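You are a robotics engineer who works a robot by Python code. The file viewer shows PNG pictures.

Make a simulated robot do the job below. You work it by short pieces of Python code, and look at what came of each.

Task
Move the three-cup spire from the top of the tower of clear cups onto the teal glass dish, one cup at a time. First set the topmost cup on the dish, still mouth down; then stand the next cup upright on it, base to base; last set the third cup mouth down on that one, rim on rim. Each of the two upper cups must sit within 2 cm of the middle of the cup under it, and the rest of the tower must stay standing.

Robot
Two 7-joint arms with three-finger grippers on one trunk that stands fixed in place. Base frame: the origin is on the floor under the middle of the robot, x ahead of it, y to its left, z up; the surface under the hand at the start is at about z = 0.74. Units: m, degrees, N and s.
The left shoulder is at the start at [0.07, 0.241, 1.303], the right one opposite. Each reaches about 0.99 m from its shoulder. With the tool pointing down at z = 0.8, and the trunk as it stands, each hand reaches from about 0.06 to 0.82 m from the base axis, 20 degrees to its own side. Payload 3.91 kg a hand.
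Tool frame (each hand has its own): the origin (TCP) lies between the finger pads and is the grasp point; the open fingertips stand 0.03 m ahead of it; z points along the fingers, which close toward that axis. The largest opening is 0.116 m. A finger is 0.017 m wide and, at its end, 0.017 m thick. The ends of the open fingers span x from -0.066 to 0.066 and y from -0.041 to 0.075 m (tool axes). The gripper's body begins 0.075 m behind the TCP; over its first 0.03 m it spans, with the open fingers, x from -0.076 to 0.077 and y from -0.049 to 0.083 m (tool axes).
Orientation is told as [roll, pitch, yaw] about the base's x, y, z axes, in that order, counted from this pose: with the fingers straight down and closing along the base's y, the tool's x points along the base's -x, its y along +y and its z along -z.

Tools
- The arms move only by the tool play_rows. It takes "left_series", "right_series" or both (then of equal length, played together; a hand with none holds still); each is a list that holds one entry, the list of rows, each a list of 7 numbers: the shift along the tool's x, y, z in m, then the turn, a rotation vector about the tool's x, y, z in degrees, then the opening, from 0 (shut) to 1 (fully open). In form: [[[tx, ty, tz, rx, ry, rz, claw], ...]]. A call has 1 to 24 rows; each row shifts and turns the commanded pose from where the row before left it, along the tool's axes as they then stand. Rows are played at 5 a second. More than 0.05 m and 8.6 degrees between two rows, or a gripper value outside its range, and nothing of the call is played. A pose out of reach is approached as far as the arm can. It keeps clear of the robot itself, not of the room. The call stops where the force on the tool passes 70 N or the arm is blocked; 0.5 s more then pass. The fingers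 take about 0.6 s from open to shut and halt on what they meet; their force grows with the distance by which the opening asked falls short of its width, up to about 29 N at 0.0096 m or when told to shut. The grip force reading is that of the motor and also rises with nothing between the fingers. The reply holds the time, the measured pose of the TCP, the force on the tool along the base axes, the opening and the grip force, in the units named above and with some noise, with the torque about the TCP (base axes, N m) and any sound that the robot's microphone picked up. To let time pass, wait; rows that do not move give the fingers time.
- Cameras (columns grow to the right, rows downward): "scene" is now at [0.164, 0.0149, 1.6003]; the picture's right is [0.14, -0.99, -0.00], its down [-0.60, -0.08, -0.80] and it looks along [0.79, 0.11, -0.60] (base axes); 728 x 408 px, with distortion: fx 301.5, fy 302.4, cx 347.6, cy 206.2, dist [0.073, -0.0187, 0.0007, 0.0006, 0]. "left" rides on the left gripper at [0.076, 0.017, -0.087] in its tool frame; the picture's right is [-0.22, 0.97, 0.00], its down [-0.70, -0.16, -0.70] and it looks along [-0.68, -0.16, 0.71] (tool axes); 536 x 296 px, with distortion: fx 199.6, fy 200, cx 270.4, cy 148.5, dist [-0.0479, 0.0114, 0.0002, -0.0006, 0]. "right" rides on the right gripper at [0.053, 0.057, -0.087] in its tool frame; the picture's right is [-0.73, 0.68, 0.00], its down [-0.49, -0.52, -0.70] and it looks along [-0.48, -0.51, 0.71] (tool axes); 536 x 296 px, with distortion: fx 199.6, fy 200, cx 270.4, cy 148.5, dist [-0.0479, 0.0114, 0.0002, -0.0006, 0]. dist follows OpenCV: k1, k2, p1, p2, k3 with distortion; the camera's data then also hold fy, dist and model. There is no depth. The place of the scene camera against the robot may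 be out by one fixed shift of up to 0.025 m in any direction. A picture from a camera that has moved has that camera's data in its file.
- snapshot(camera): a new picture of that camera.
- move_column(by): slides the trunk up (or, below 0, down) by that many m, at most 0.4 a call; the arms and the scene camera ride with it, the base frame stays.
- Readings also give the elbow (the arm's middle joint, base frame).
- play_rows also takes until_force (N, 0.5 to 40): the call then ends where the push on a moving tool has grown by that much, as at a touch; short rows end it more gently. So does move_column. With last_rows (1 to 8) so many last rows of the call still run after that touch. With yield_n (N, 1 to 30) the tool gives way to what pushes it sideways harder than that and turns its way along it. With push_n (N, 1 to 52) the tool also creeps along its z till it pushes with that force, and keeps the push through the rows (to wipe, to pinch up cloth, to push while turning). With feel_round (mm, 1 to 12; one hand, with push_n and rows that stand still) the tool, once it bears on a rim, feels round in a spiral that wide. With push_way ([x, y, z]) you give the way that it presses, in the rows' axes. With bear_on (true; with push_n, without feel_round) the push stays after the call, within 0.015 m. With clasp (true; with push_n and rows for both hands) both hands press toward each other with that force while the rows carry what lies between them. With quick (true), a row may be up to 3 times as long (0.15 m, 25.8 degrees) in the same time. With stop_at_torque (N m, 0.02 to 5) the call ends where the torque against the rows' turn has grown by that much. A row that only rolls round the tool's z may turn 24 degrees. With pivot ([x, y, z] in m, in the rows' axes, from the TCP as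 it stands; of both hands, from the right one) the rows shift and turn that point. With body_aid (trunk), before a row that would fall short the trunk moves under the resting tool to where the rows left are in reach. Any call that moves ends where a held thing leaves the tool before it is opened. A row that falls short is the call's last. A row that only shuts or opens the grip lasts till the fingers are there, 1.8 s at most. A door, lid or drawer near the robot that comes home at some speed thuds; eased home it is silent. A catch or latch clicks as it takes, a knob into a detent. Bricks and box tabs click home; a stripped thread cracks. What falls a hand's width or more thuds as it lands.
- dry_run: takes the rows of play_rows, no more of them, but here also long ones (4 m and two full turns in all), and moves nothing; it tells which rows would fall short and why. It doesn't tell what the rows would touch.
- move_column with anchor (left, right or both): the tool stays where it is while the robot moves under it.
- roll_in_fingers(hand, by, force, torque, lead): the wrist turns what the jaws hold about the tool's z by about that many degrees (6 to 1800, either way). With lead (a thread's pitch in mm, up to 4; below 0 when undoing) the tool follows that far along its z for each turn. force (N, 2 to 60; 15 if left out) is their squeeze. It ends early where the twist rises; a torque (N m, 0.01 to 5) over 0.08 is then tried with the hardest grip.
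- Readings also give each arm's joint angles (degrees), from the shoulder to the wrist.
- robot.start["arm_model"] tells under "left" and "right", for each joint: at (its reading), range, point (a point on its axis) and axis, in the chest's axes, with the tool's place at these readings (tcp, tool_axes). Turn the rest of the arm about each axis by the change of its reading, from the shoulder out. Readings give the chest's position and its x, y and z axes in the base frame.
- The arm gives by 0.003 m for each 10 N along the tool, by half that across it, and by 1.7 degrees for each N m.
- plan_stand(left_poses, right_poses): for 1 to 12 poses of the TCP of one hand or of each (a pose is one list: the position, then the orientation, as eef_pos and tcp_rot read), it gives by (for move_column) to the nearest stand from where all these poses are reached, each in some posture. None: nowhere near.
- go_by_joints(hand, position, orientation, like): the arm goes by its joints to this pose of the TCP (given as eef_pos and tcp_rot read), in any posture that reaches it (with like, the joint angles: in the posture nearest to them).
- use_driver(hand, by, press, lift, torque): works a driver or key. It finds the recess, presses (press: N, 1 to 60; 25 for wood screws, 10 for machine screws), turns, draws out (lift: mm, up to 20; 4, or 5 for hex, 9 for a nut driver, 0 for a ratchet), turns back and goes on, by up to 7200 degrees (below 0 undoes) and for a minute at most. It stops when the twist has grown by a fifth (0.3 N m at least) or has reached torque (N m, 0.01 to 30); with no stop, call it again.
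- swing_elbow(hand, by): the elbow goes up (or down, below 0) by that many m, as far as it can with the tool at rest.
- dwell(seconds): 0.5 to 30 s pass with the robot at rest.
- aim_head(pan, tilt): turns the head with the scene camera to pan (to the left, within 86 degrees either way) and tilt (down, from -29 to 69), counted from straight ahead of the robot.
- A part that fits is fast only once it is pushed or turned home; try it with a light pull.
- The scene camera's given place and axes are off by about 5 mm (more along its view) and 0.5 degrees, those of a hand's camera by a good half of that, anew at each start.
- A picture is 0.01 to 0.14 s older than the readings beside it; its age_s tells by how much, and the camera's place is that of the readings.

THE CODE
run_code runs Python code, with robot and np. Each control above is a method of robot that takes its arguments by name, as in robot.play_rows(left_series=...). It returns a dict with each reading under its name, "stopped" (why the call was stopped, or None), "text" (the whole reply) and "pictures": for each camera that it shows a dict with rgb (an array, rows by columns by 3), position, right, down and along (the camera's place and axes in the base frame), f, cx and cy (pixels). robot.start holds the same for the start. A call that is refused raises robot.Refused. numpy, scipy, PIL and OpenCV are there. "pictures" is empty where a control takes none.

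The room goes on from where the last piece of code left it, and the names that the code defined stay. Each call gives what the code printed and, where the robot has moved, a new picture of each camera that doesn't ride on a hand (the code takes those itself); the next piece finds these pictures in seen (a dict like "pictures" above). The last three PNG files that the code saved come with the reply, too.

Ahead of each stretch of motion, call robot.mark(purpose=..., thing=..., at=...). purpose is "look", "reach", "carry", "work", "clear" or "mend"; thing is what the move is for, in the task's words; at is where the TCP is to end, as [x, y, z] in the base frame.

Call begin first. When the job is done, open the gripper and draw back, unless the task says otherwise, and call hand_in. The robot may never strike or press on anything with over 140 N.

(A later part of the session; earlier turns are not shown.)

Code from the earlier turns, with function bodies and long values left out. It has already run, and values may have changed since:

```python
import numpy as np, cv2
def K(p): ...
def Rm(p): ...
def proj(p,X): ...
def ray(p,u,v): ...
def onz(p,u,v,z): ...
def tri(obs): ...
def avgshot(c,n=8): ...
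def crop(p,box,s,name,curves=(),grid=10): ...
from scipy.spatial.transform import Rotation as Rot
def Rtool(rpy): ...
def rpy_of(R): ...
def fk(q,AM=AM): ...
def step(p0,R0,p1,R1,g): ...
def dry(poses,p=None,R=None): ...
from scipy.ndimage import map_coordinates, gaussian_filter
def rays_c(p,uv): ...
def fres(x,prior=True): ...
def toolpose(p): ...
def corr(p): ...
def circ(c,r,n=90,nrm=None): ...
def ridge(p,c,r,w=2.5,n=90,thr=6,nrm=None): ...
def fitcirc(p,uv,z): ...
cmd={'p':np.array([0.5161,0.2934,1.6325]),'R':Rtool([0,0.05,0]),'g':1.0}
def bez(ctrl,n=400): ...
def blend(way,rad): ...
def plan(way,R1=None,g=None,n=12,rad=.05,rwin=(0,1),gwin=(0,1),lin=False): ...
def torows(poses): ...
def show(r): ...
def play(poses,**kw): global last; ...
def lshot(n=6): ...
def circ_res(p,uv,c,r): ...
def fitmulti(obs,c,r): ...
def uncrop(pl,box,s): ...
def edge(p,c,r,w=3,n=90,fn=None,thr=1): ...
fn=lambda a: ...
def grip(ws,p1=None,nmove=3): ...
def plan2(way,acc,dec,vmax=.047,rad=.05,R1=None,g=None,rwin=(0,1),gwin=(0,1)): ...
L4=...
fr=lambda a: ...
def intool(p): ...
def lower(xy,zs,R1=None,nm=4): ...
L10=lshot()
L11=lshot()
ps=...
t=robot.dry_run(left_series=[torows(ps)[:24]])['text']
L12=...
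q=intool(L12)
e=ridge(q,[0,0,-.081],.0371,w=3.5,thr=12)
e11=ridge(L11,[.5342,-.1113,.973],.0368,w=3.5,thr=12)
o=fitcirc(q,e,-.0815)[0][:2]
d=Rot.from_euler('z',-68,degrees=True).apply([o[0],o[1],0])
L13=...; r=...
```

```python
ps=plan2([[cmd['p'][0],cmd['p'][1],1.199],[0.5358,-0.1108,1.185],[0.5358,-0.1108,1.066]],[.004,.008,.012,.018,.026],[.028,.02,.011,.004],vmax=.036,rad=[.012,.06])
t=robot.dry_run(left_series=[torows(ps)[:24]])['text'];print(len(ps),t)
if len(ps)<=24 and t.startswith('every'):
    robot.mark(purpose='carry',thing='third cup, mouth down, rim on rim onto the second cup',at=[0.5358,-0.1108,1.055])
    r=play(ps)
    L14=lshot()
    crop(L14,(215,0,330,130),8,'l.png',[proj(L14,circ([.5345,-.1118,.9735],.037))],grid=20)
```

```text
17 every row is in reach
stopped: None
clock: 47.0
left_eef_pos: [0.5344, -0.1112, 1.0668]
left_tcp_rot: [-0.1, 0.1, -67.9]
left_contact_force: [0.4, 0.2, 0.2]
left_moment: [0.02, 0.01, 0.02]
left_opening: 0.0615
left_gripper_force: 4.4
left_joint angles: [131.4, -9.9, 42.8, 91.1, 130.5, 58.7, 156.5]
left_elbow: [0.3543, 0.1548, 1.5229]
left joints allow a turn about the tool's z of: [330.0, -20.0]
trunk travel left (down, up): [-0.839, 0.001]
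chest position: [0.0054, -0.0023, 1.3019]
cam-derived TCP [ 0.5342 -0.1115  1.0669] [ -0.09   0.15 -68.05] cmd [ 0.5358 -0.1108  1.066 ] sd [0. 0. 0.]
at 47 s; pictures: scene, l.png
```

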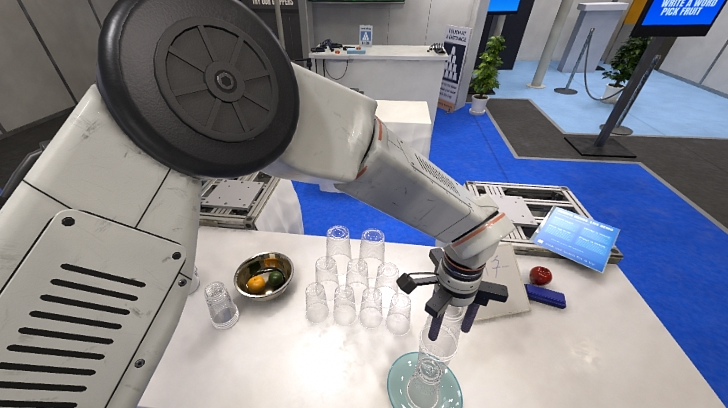

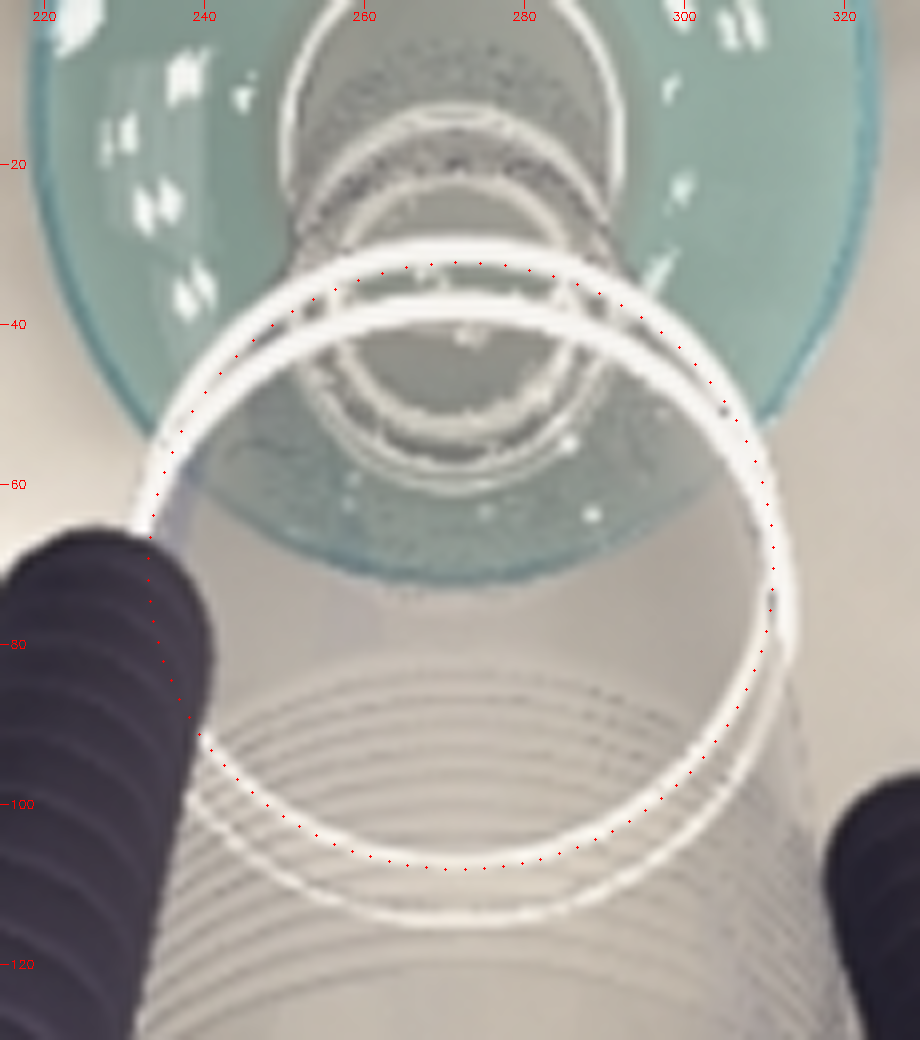

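```python
def band(p,c,r,w=3.5,n=120):
    g=p['rgb'].astype(np.float32).mean(2);uv=proj(p,circ(c,r,n));t=np.roll(uv,-1,0)-np.roll(uv,1,0);t/=np.linalg.norm(t,axis=1)[:,None];N=np.c_[t[:,1],-t[:,0]]
    ss=np.arange(-w,w+.01,.1);out=[]
    for a,nn in zip(uv,N):
        q=a+ss[:,None]*nn
        v=np.gradient(gaussian_filter(cv2.remap(g,q[:,0].astype(np.float32)[None],q[:,1].astype(np.float32)[None],cv2.INTER_CUBIC)[0],3))
        m=len(ss)//2;i=np.argmax(v[:m]);j=m+np.argmin(v[m:])
        if i>1 and j<len(ss)-2 and v[i]>.6 and v[j]<-.6 and j-i<45: out.append((q[i]+q[j])/2)
    return np.array(out)
q=intool(L14)
sel=lambda e:e[((e[:,1]<46)&(np.abs(e[:,0]-271.5)<24))|((e[:,1]>95)&(e[:,0]>244))]
lo=sel(band(q,[0,0,-.0945],.0372));up=sel(band(q,[0.001,0,-.0815],.0368))
for z in (-.093,-.094,-.095,-.096):print('lo',z,fitcirc(q,lo,z))
for z in (-.081,-.082,-.083,-.084):print('up',z,fitcirc(q,up,z))
for nm,L,z0 in [('L4',L4,-.081),('L12',L12,-.081),('L13',L13,-.081)]:
    qq=intool(L);e=sel(band(qq,[0.0003,0,z0],.0371));print(nm,[fitcirc(qq,e,z)[0].round(4) for z in(-.081,-.083)])
crop(L14,(215,0,340,230),6,'l.png',[lo,up],grid=20)
```

```text
lo -0.093 (array([-0.00086231,  0.00022024,  0.03696984]), np.float64(9.768859487804121e-05), 57)
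lo -0.094 (array([-0.00042754,  0.0001266 ,  0.0371716 ]), np.float64(9.823379127819193e-05), 57)
lo -0.095 (array([7.23919575e-06, 3.29647807e-05, 3.73733623e-02]), np.float64(9.877917916571027e-05), 57)
lo -0.096 (array([ 4.42015072e-04, -6.06711638e-05,  3.75751254e-02]), np.float64(9.932474916817674e-05), 57)
up -0.081 (array([ 0.00089673, -0.00020401,  0.03670334]), np.float64(0.00011695357861359057), 59)
up -0.082 (array([ 0.00137232, -0.00030678,  0.03691776]), np.float64(0.00011759507864025909), 59)
up -0.083 (array([ 0.0018479 , -0.00040955,  0.03713218]), np.float64(0.00011823620172931454), 59)
up -0.084 (array([ 0.00232349, -0.00051232,  0.0373466 ]), np.float64(0.00011887686565509314), 59)
L4 [array([ 0.0002, -0.0006,  0.0374]), array([ 0.0011, -0.0008,  0.0378])]
L12 [array([-0.0002, -0.0001,  0.0373]), array([ 0.0007, -0.0003,  0.0377])]
L13 [array([ 0.0007, -0.    ,  0.0368]), array([ 0.0017, -0.0002,  0.0372])]
at 47 s; pictures: l.png
```

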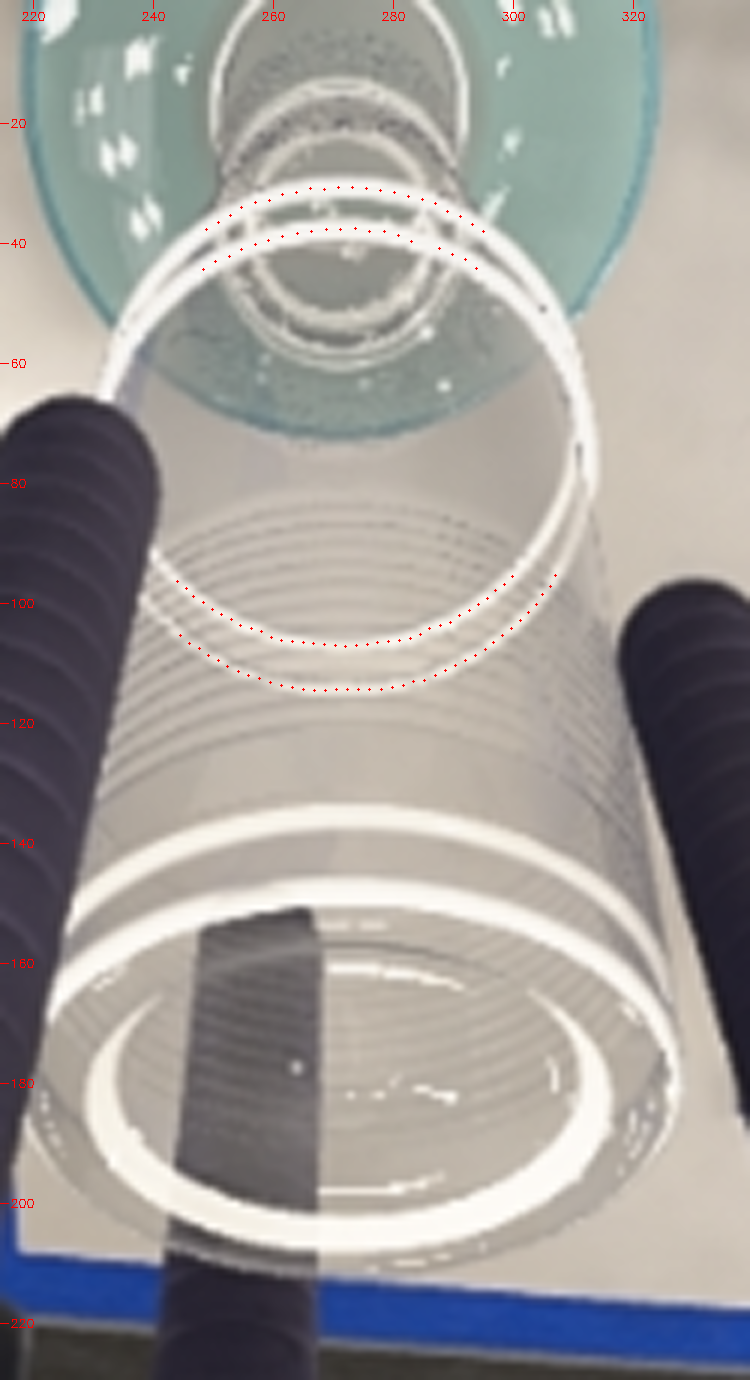

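```python
ps=lower([.5358,-.1099],[1.063,1.0605,1.0585,1.0572,1.0562,1.0552,1.0542,1.0532,1.0522,1.0512,1.0502],nm=3)
r=play(ps,until_force=1.5)
L15=lshot()
crop(L15,(215,0,330,130),8,'l.png',grid=20)
S15=avgshot('scene');crop(S15,(385,290,485,408),9,'s.png')
```

```text
stopped: stopped in row 8 (left hand): the force on the tool changed by as much as was asked; the commanded pose now lies on the row's line, as far along as the tool got
clock: 49.1
left_eef_pos: [0.5341, -0.11, 1.0563]
left_tcp_rot: [-0.1, 0.1, -67.9]
left_contact_force: [-0.8, -0.2, 0.3]
left_moment: [0.02, -0.04, -0.03]
left_opening: 0.0615
left_gripper_force: 4.1
left_joint angles: [130.4, -10.2, 42.3, 91.1, 130.2, 57.5, 157.2]
left_elbow: [0.3597, 0.1542, 1.5179]
left joints allow a turn about the tool's z of: [330.0, -20.0]
trunk travel left (down, up): [-0.839, 0.001]
chest position: [0.0053, -0.0023, 1.3019]
stopped in row 8 (left hand): the force on the tool changed by as much as was asked; the commanded pose now lies on the row's line, as far along as the tool got
cam-derived TCP [ 0.5354 -0.1113  1.0554] [-5.000e-02  1.200e-01 -6.783e+01] cmd [ 0.5341 -0.11    1.0563] sd [0. 0. 0.]
at 49 s; pictures: scene, l.png, s.png
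```

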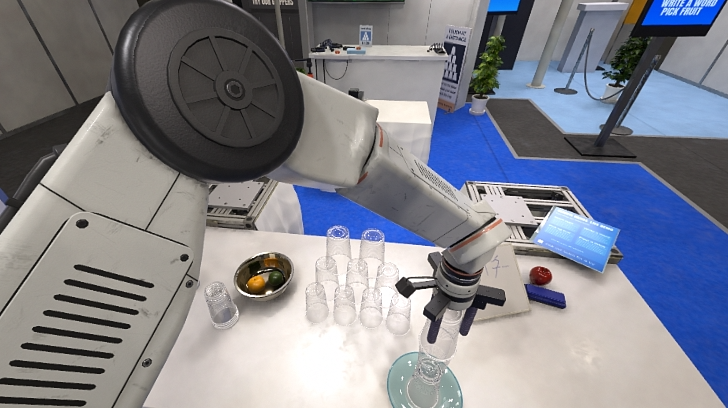

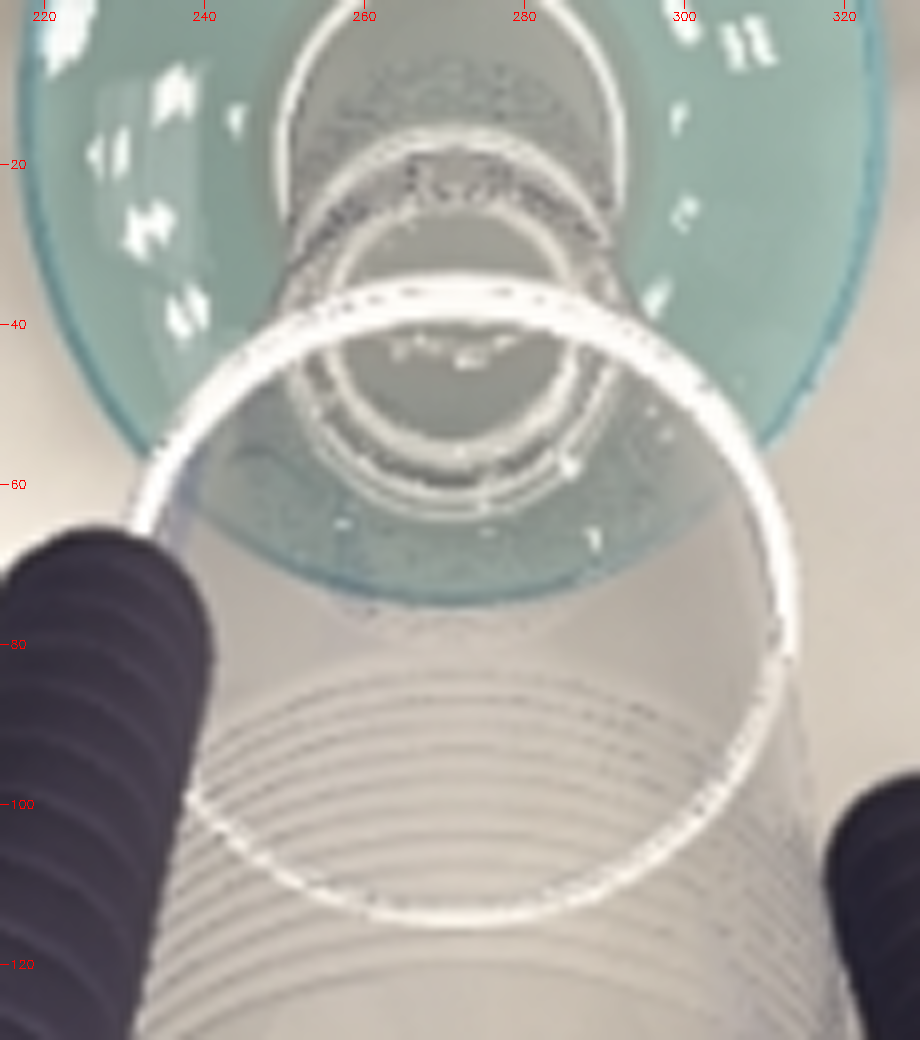

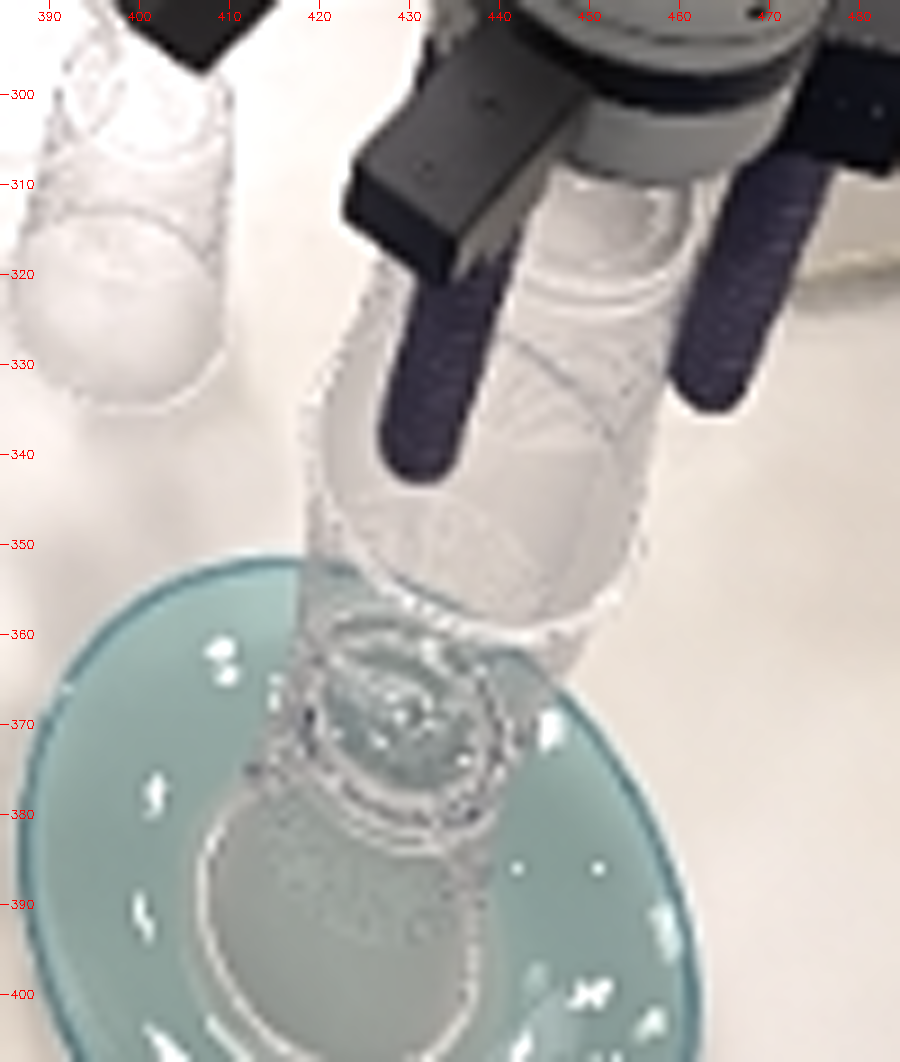

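```python
cmd['p']=np.array([.5358,-.1099,1.055])
robot.mark(purpose='clear',thing='third cup on the new spire',at=[0.49,0.1,1.24])
ps=grip([.0632,.0665,.074,.09,.108])
sv=dict(cmd);cmd['g']=1.0
ps+=plan2([[.5358,-.1099,1.19],[.49,.10,1.24]],[.006,.014,.024,.032],[.03,.018,.006],vmax=.04,rad=.05)
cmd.update(sv)
t=robot.dry_run(left_series=[torows(ps)])['text'];print(len(ps),t)
if t.startswith('every'):
    r=play(ps)
    L16=lshot()
    crop(L16,(0,0,536,296),3,'l.png',grid=0)
    S16=avgshot('scene');crop(S16,(290,210,490,408),6,'s.png',grid=20)
```

```text
18 every row is in reach
stopped: None
clock: 54.5
left_eef_pos: [0.4878, 0.0987, 1.2425]
left_tcp_rot: [0.0, -0.1, -67.9]
left_contact_force: [-0.1, -0.2, 0.2]
left_moment: [-0.03, 0.01, -0.01]
left_opening: 0.1157
left_gripper_force: 0.1
left_joint angles: [157.8, 20.6, 37.2, 114.1, 126.0, 74.4, 138.9]
left_elbow: [0.2284, 0.3532, 1.6202]
left joints allow a turn about the tool's z of: [320.0, -50.0]
trunk travel left (down, up): [-0.839, 0.001]
chest position: [0.0037, -0.0006, 1.302]
cam-derived TCP [0.4883 0.097  1.2423] [ 1.000e-02 -4.000e-02 -6.809e+01] cmd [0.49 0.1  1.24] sd [0. 0. 0.]
at 55 s; pictures: scene, l.png, s.png
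```

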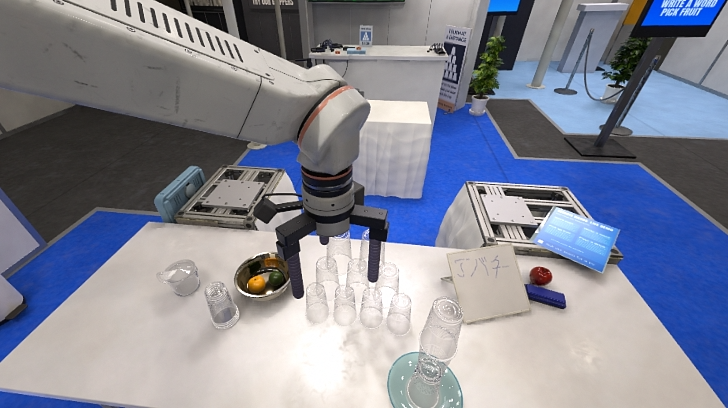

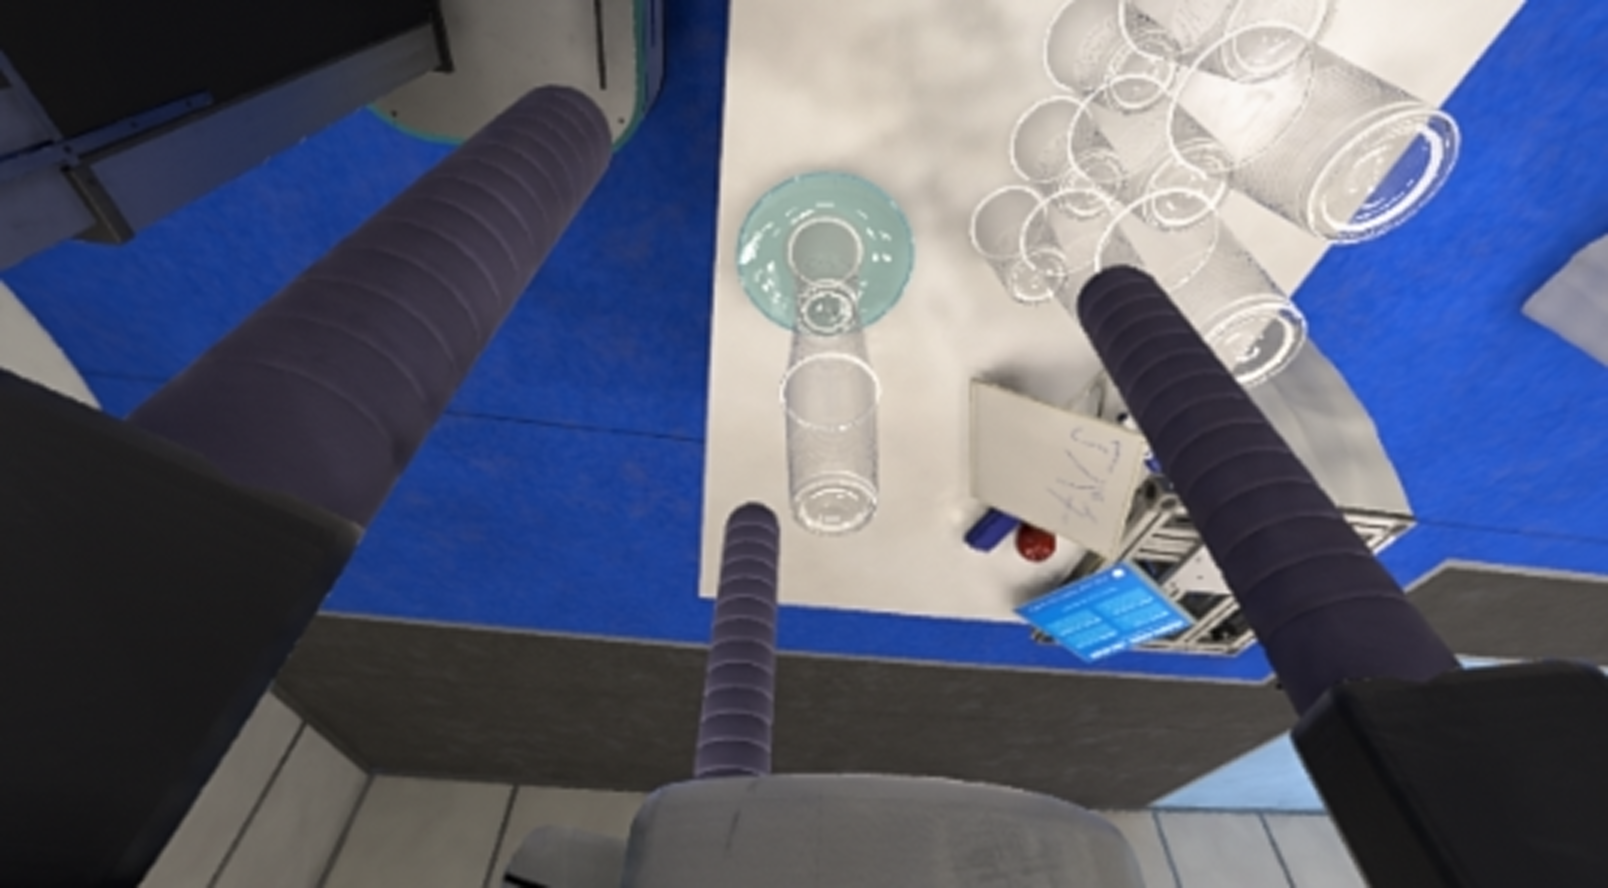

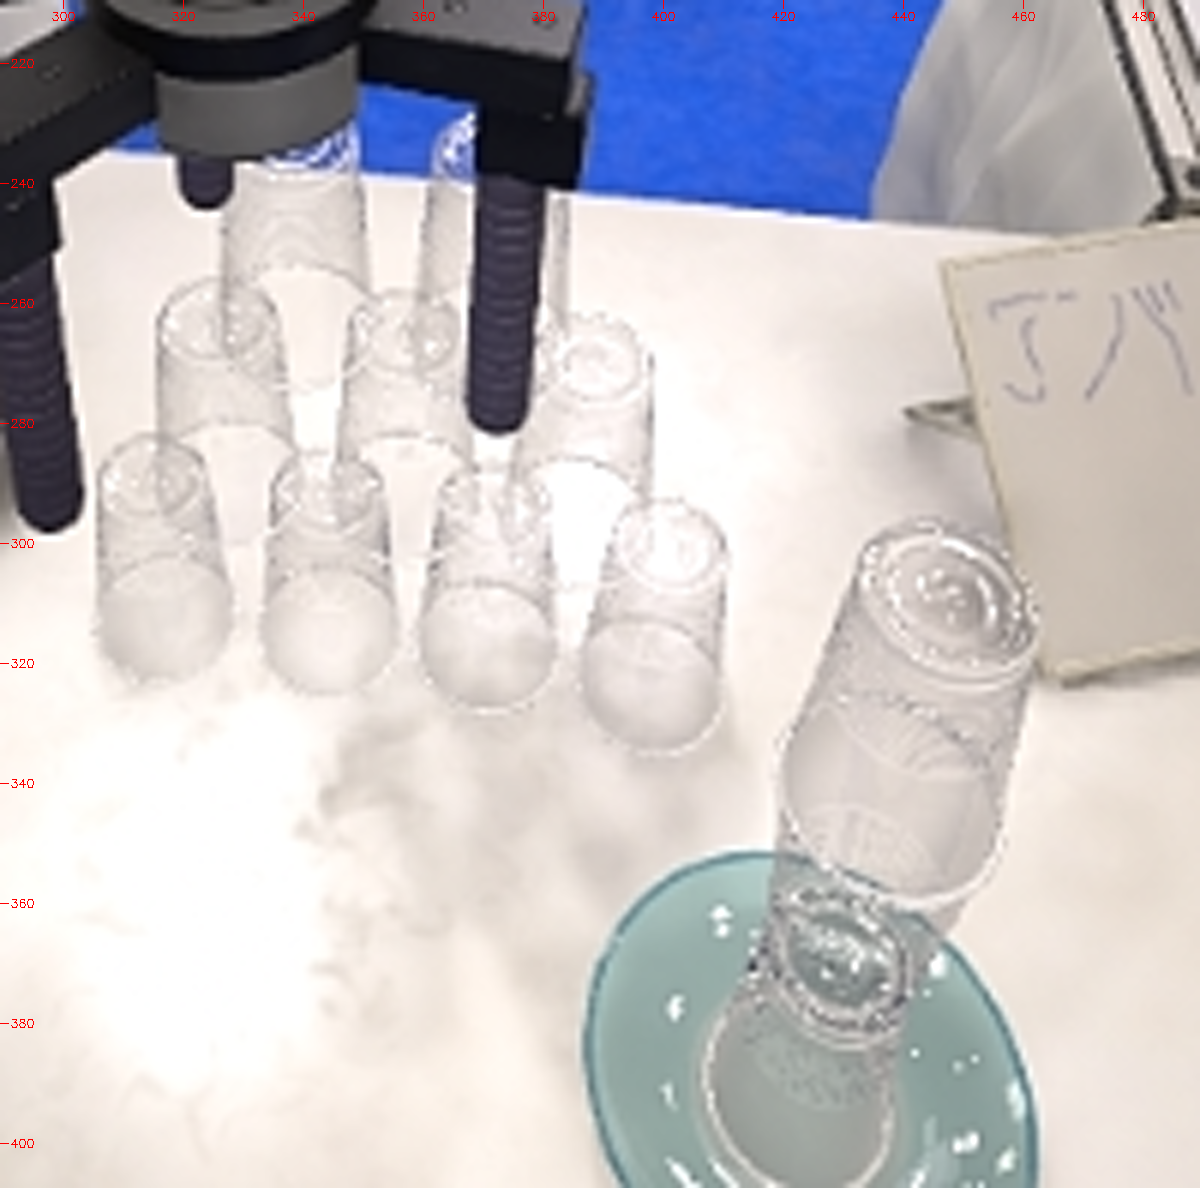

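```python
for nm,z,rr in [('rim on dish',.744,.0373),('base to base',.8585,.021),('rim on rim',.9735,.0373),('top base',1.088,.021)]:
    e=ridge(L16,[.5345,-.1115,z],rr,w=2.2,thr=8);print(nm,fitcirc(L16,e,z))
crop(L16,(235,50,320,190),8,'l.png',[proj(L16,circ([.5345,-.1115,z],rr,50)) for z,rr in [(.744,.0373),(.8585,.021),(.9735,.0373),(1.088,.021)]],grid=0)
```

```text
rim on dish (array([ 0.53291536, -0.11113139,  0.03716813]), np.float64(0.00028520414721073736), 82)
base to base (array([ 0.53268182, -0.11115322,  0.01945145]), np.float64(0.00035548534048049363), 70)
rim on rim (array([ 0.53385183, -0.11263099,  0.03719442]), np.float64(0.00028274178514511167), 63)
top base (array([ 0.53309467, -0.11372446,  0.01909805]), np.float64(0.0003299149277886798), 57)
at 55 s; pictures: l.png
```

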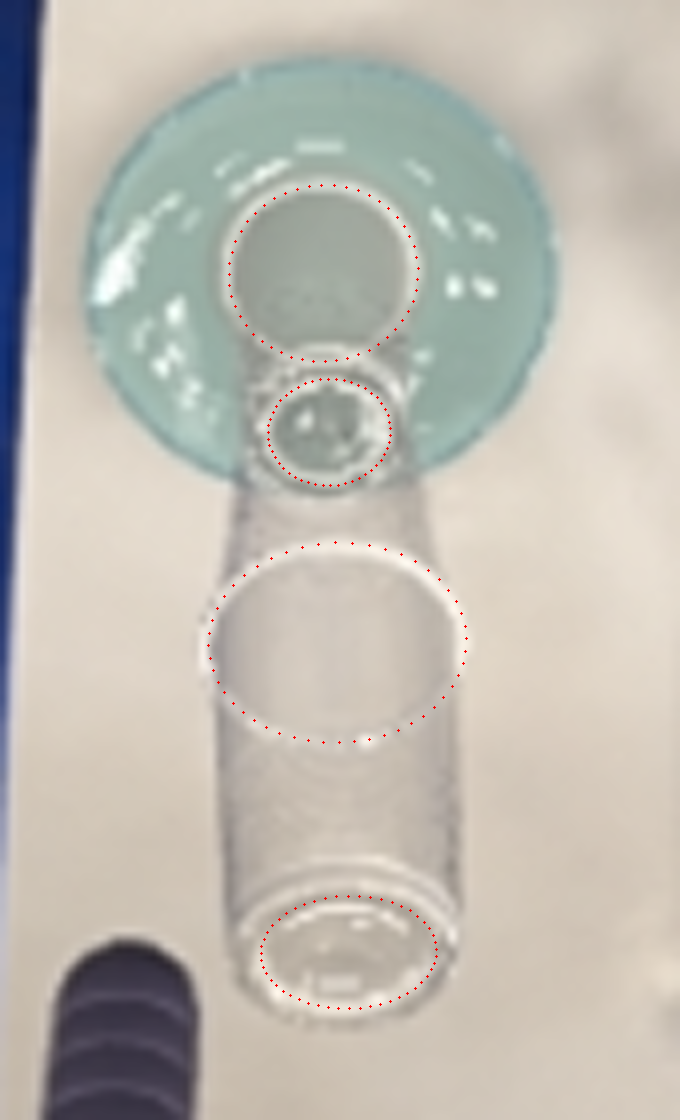

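Request:
hand_in()

```text
Handed in.
```

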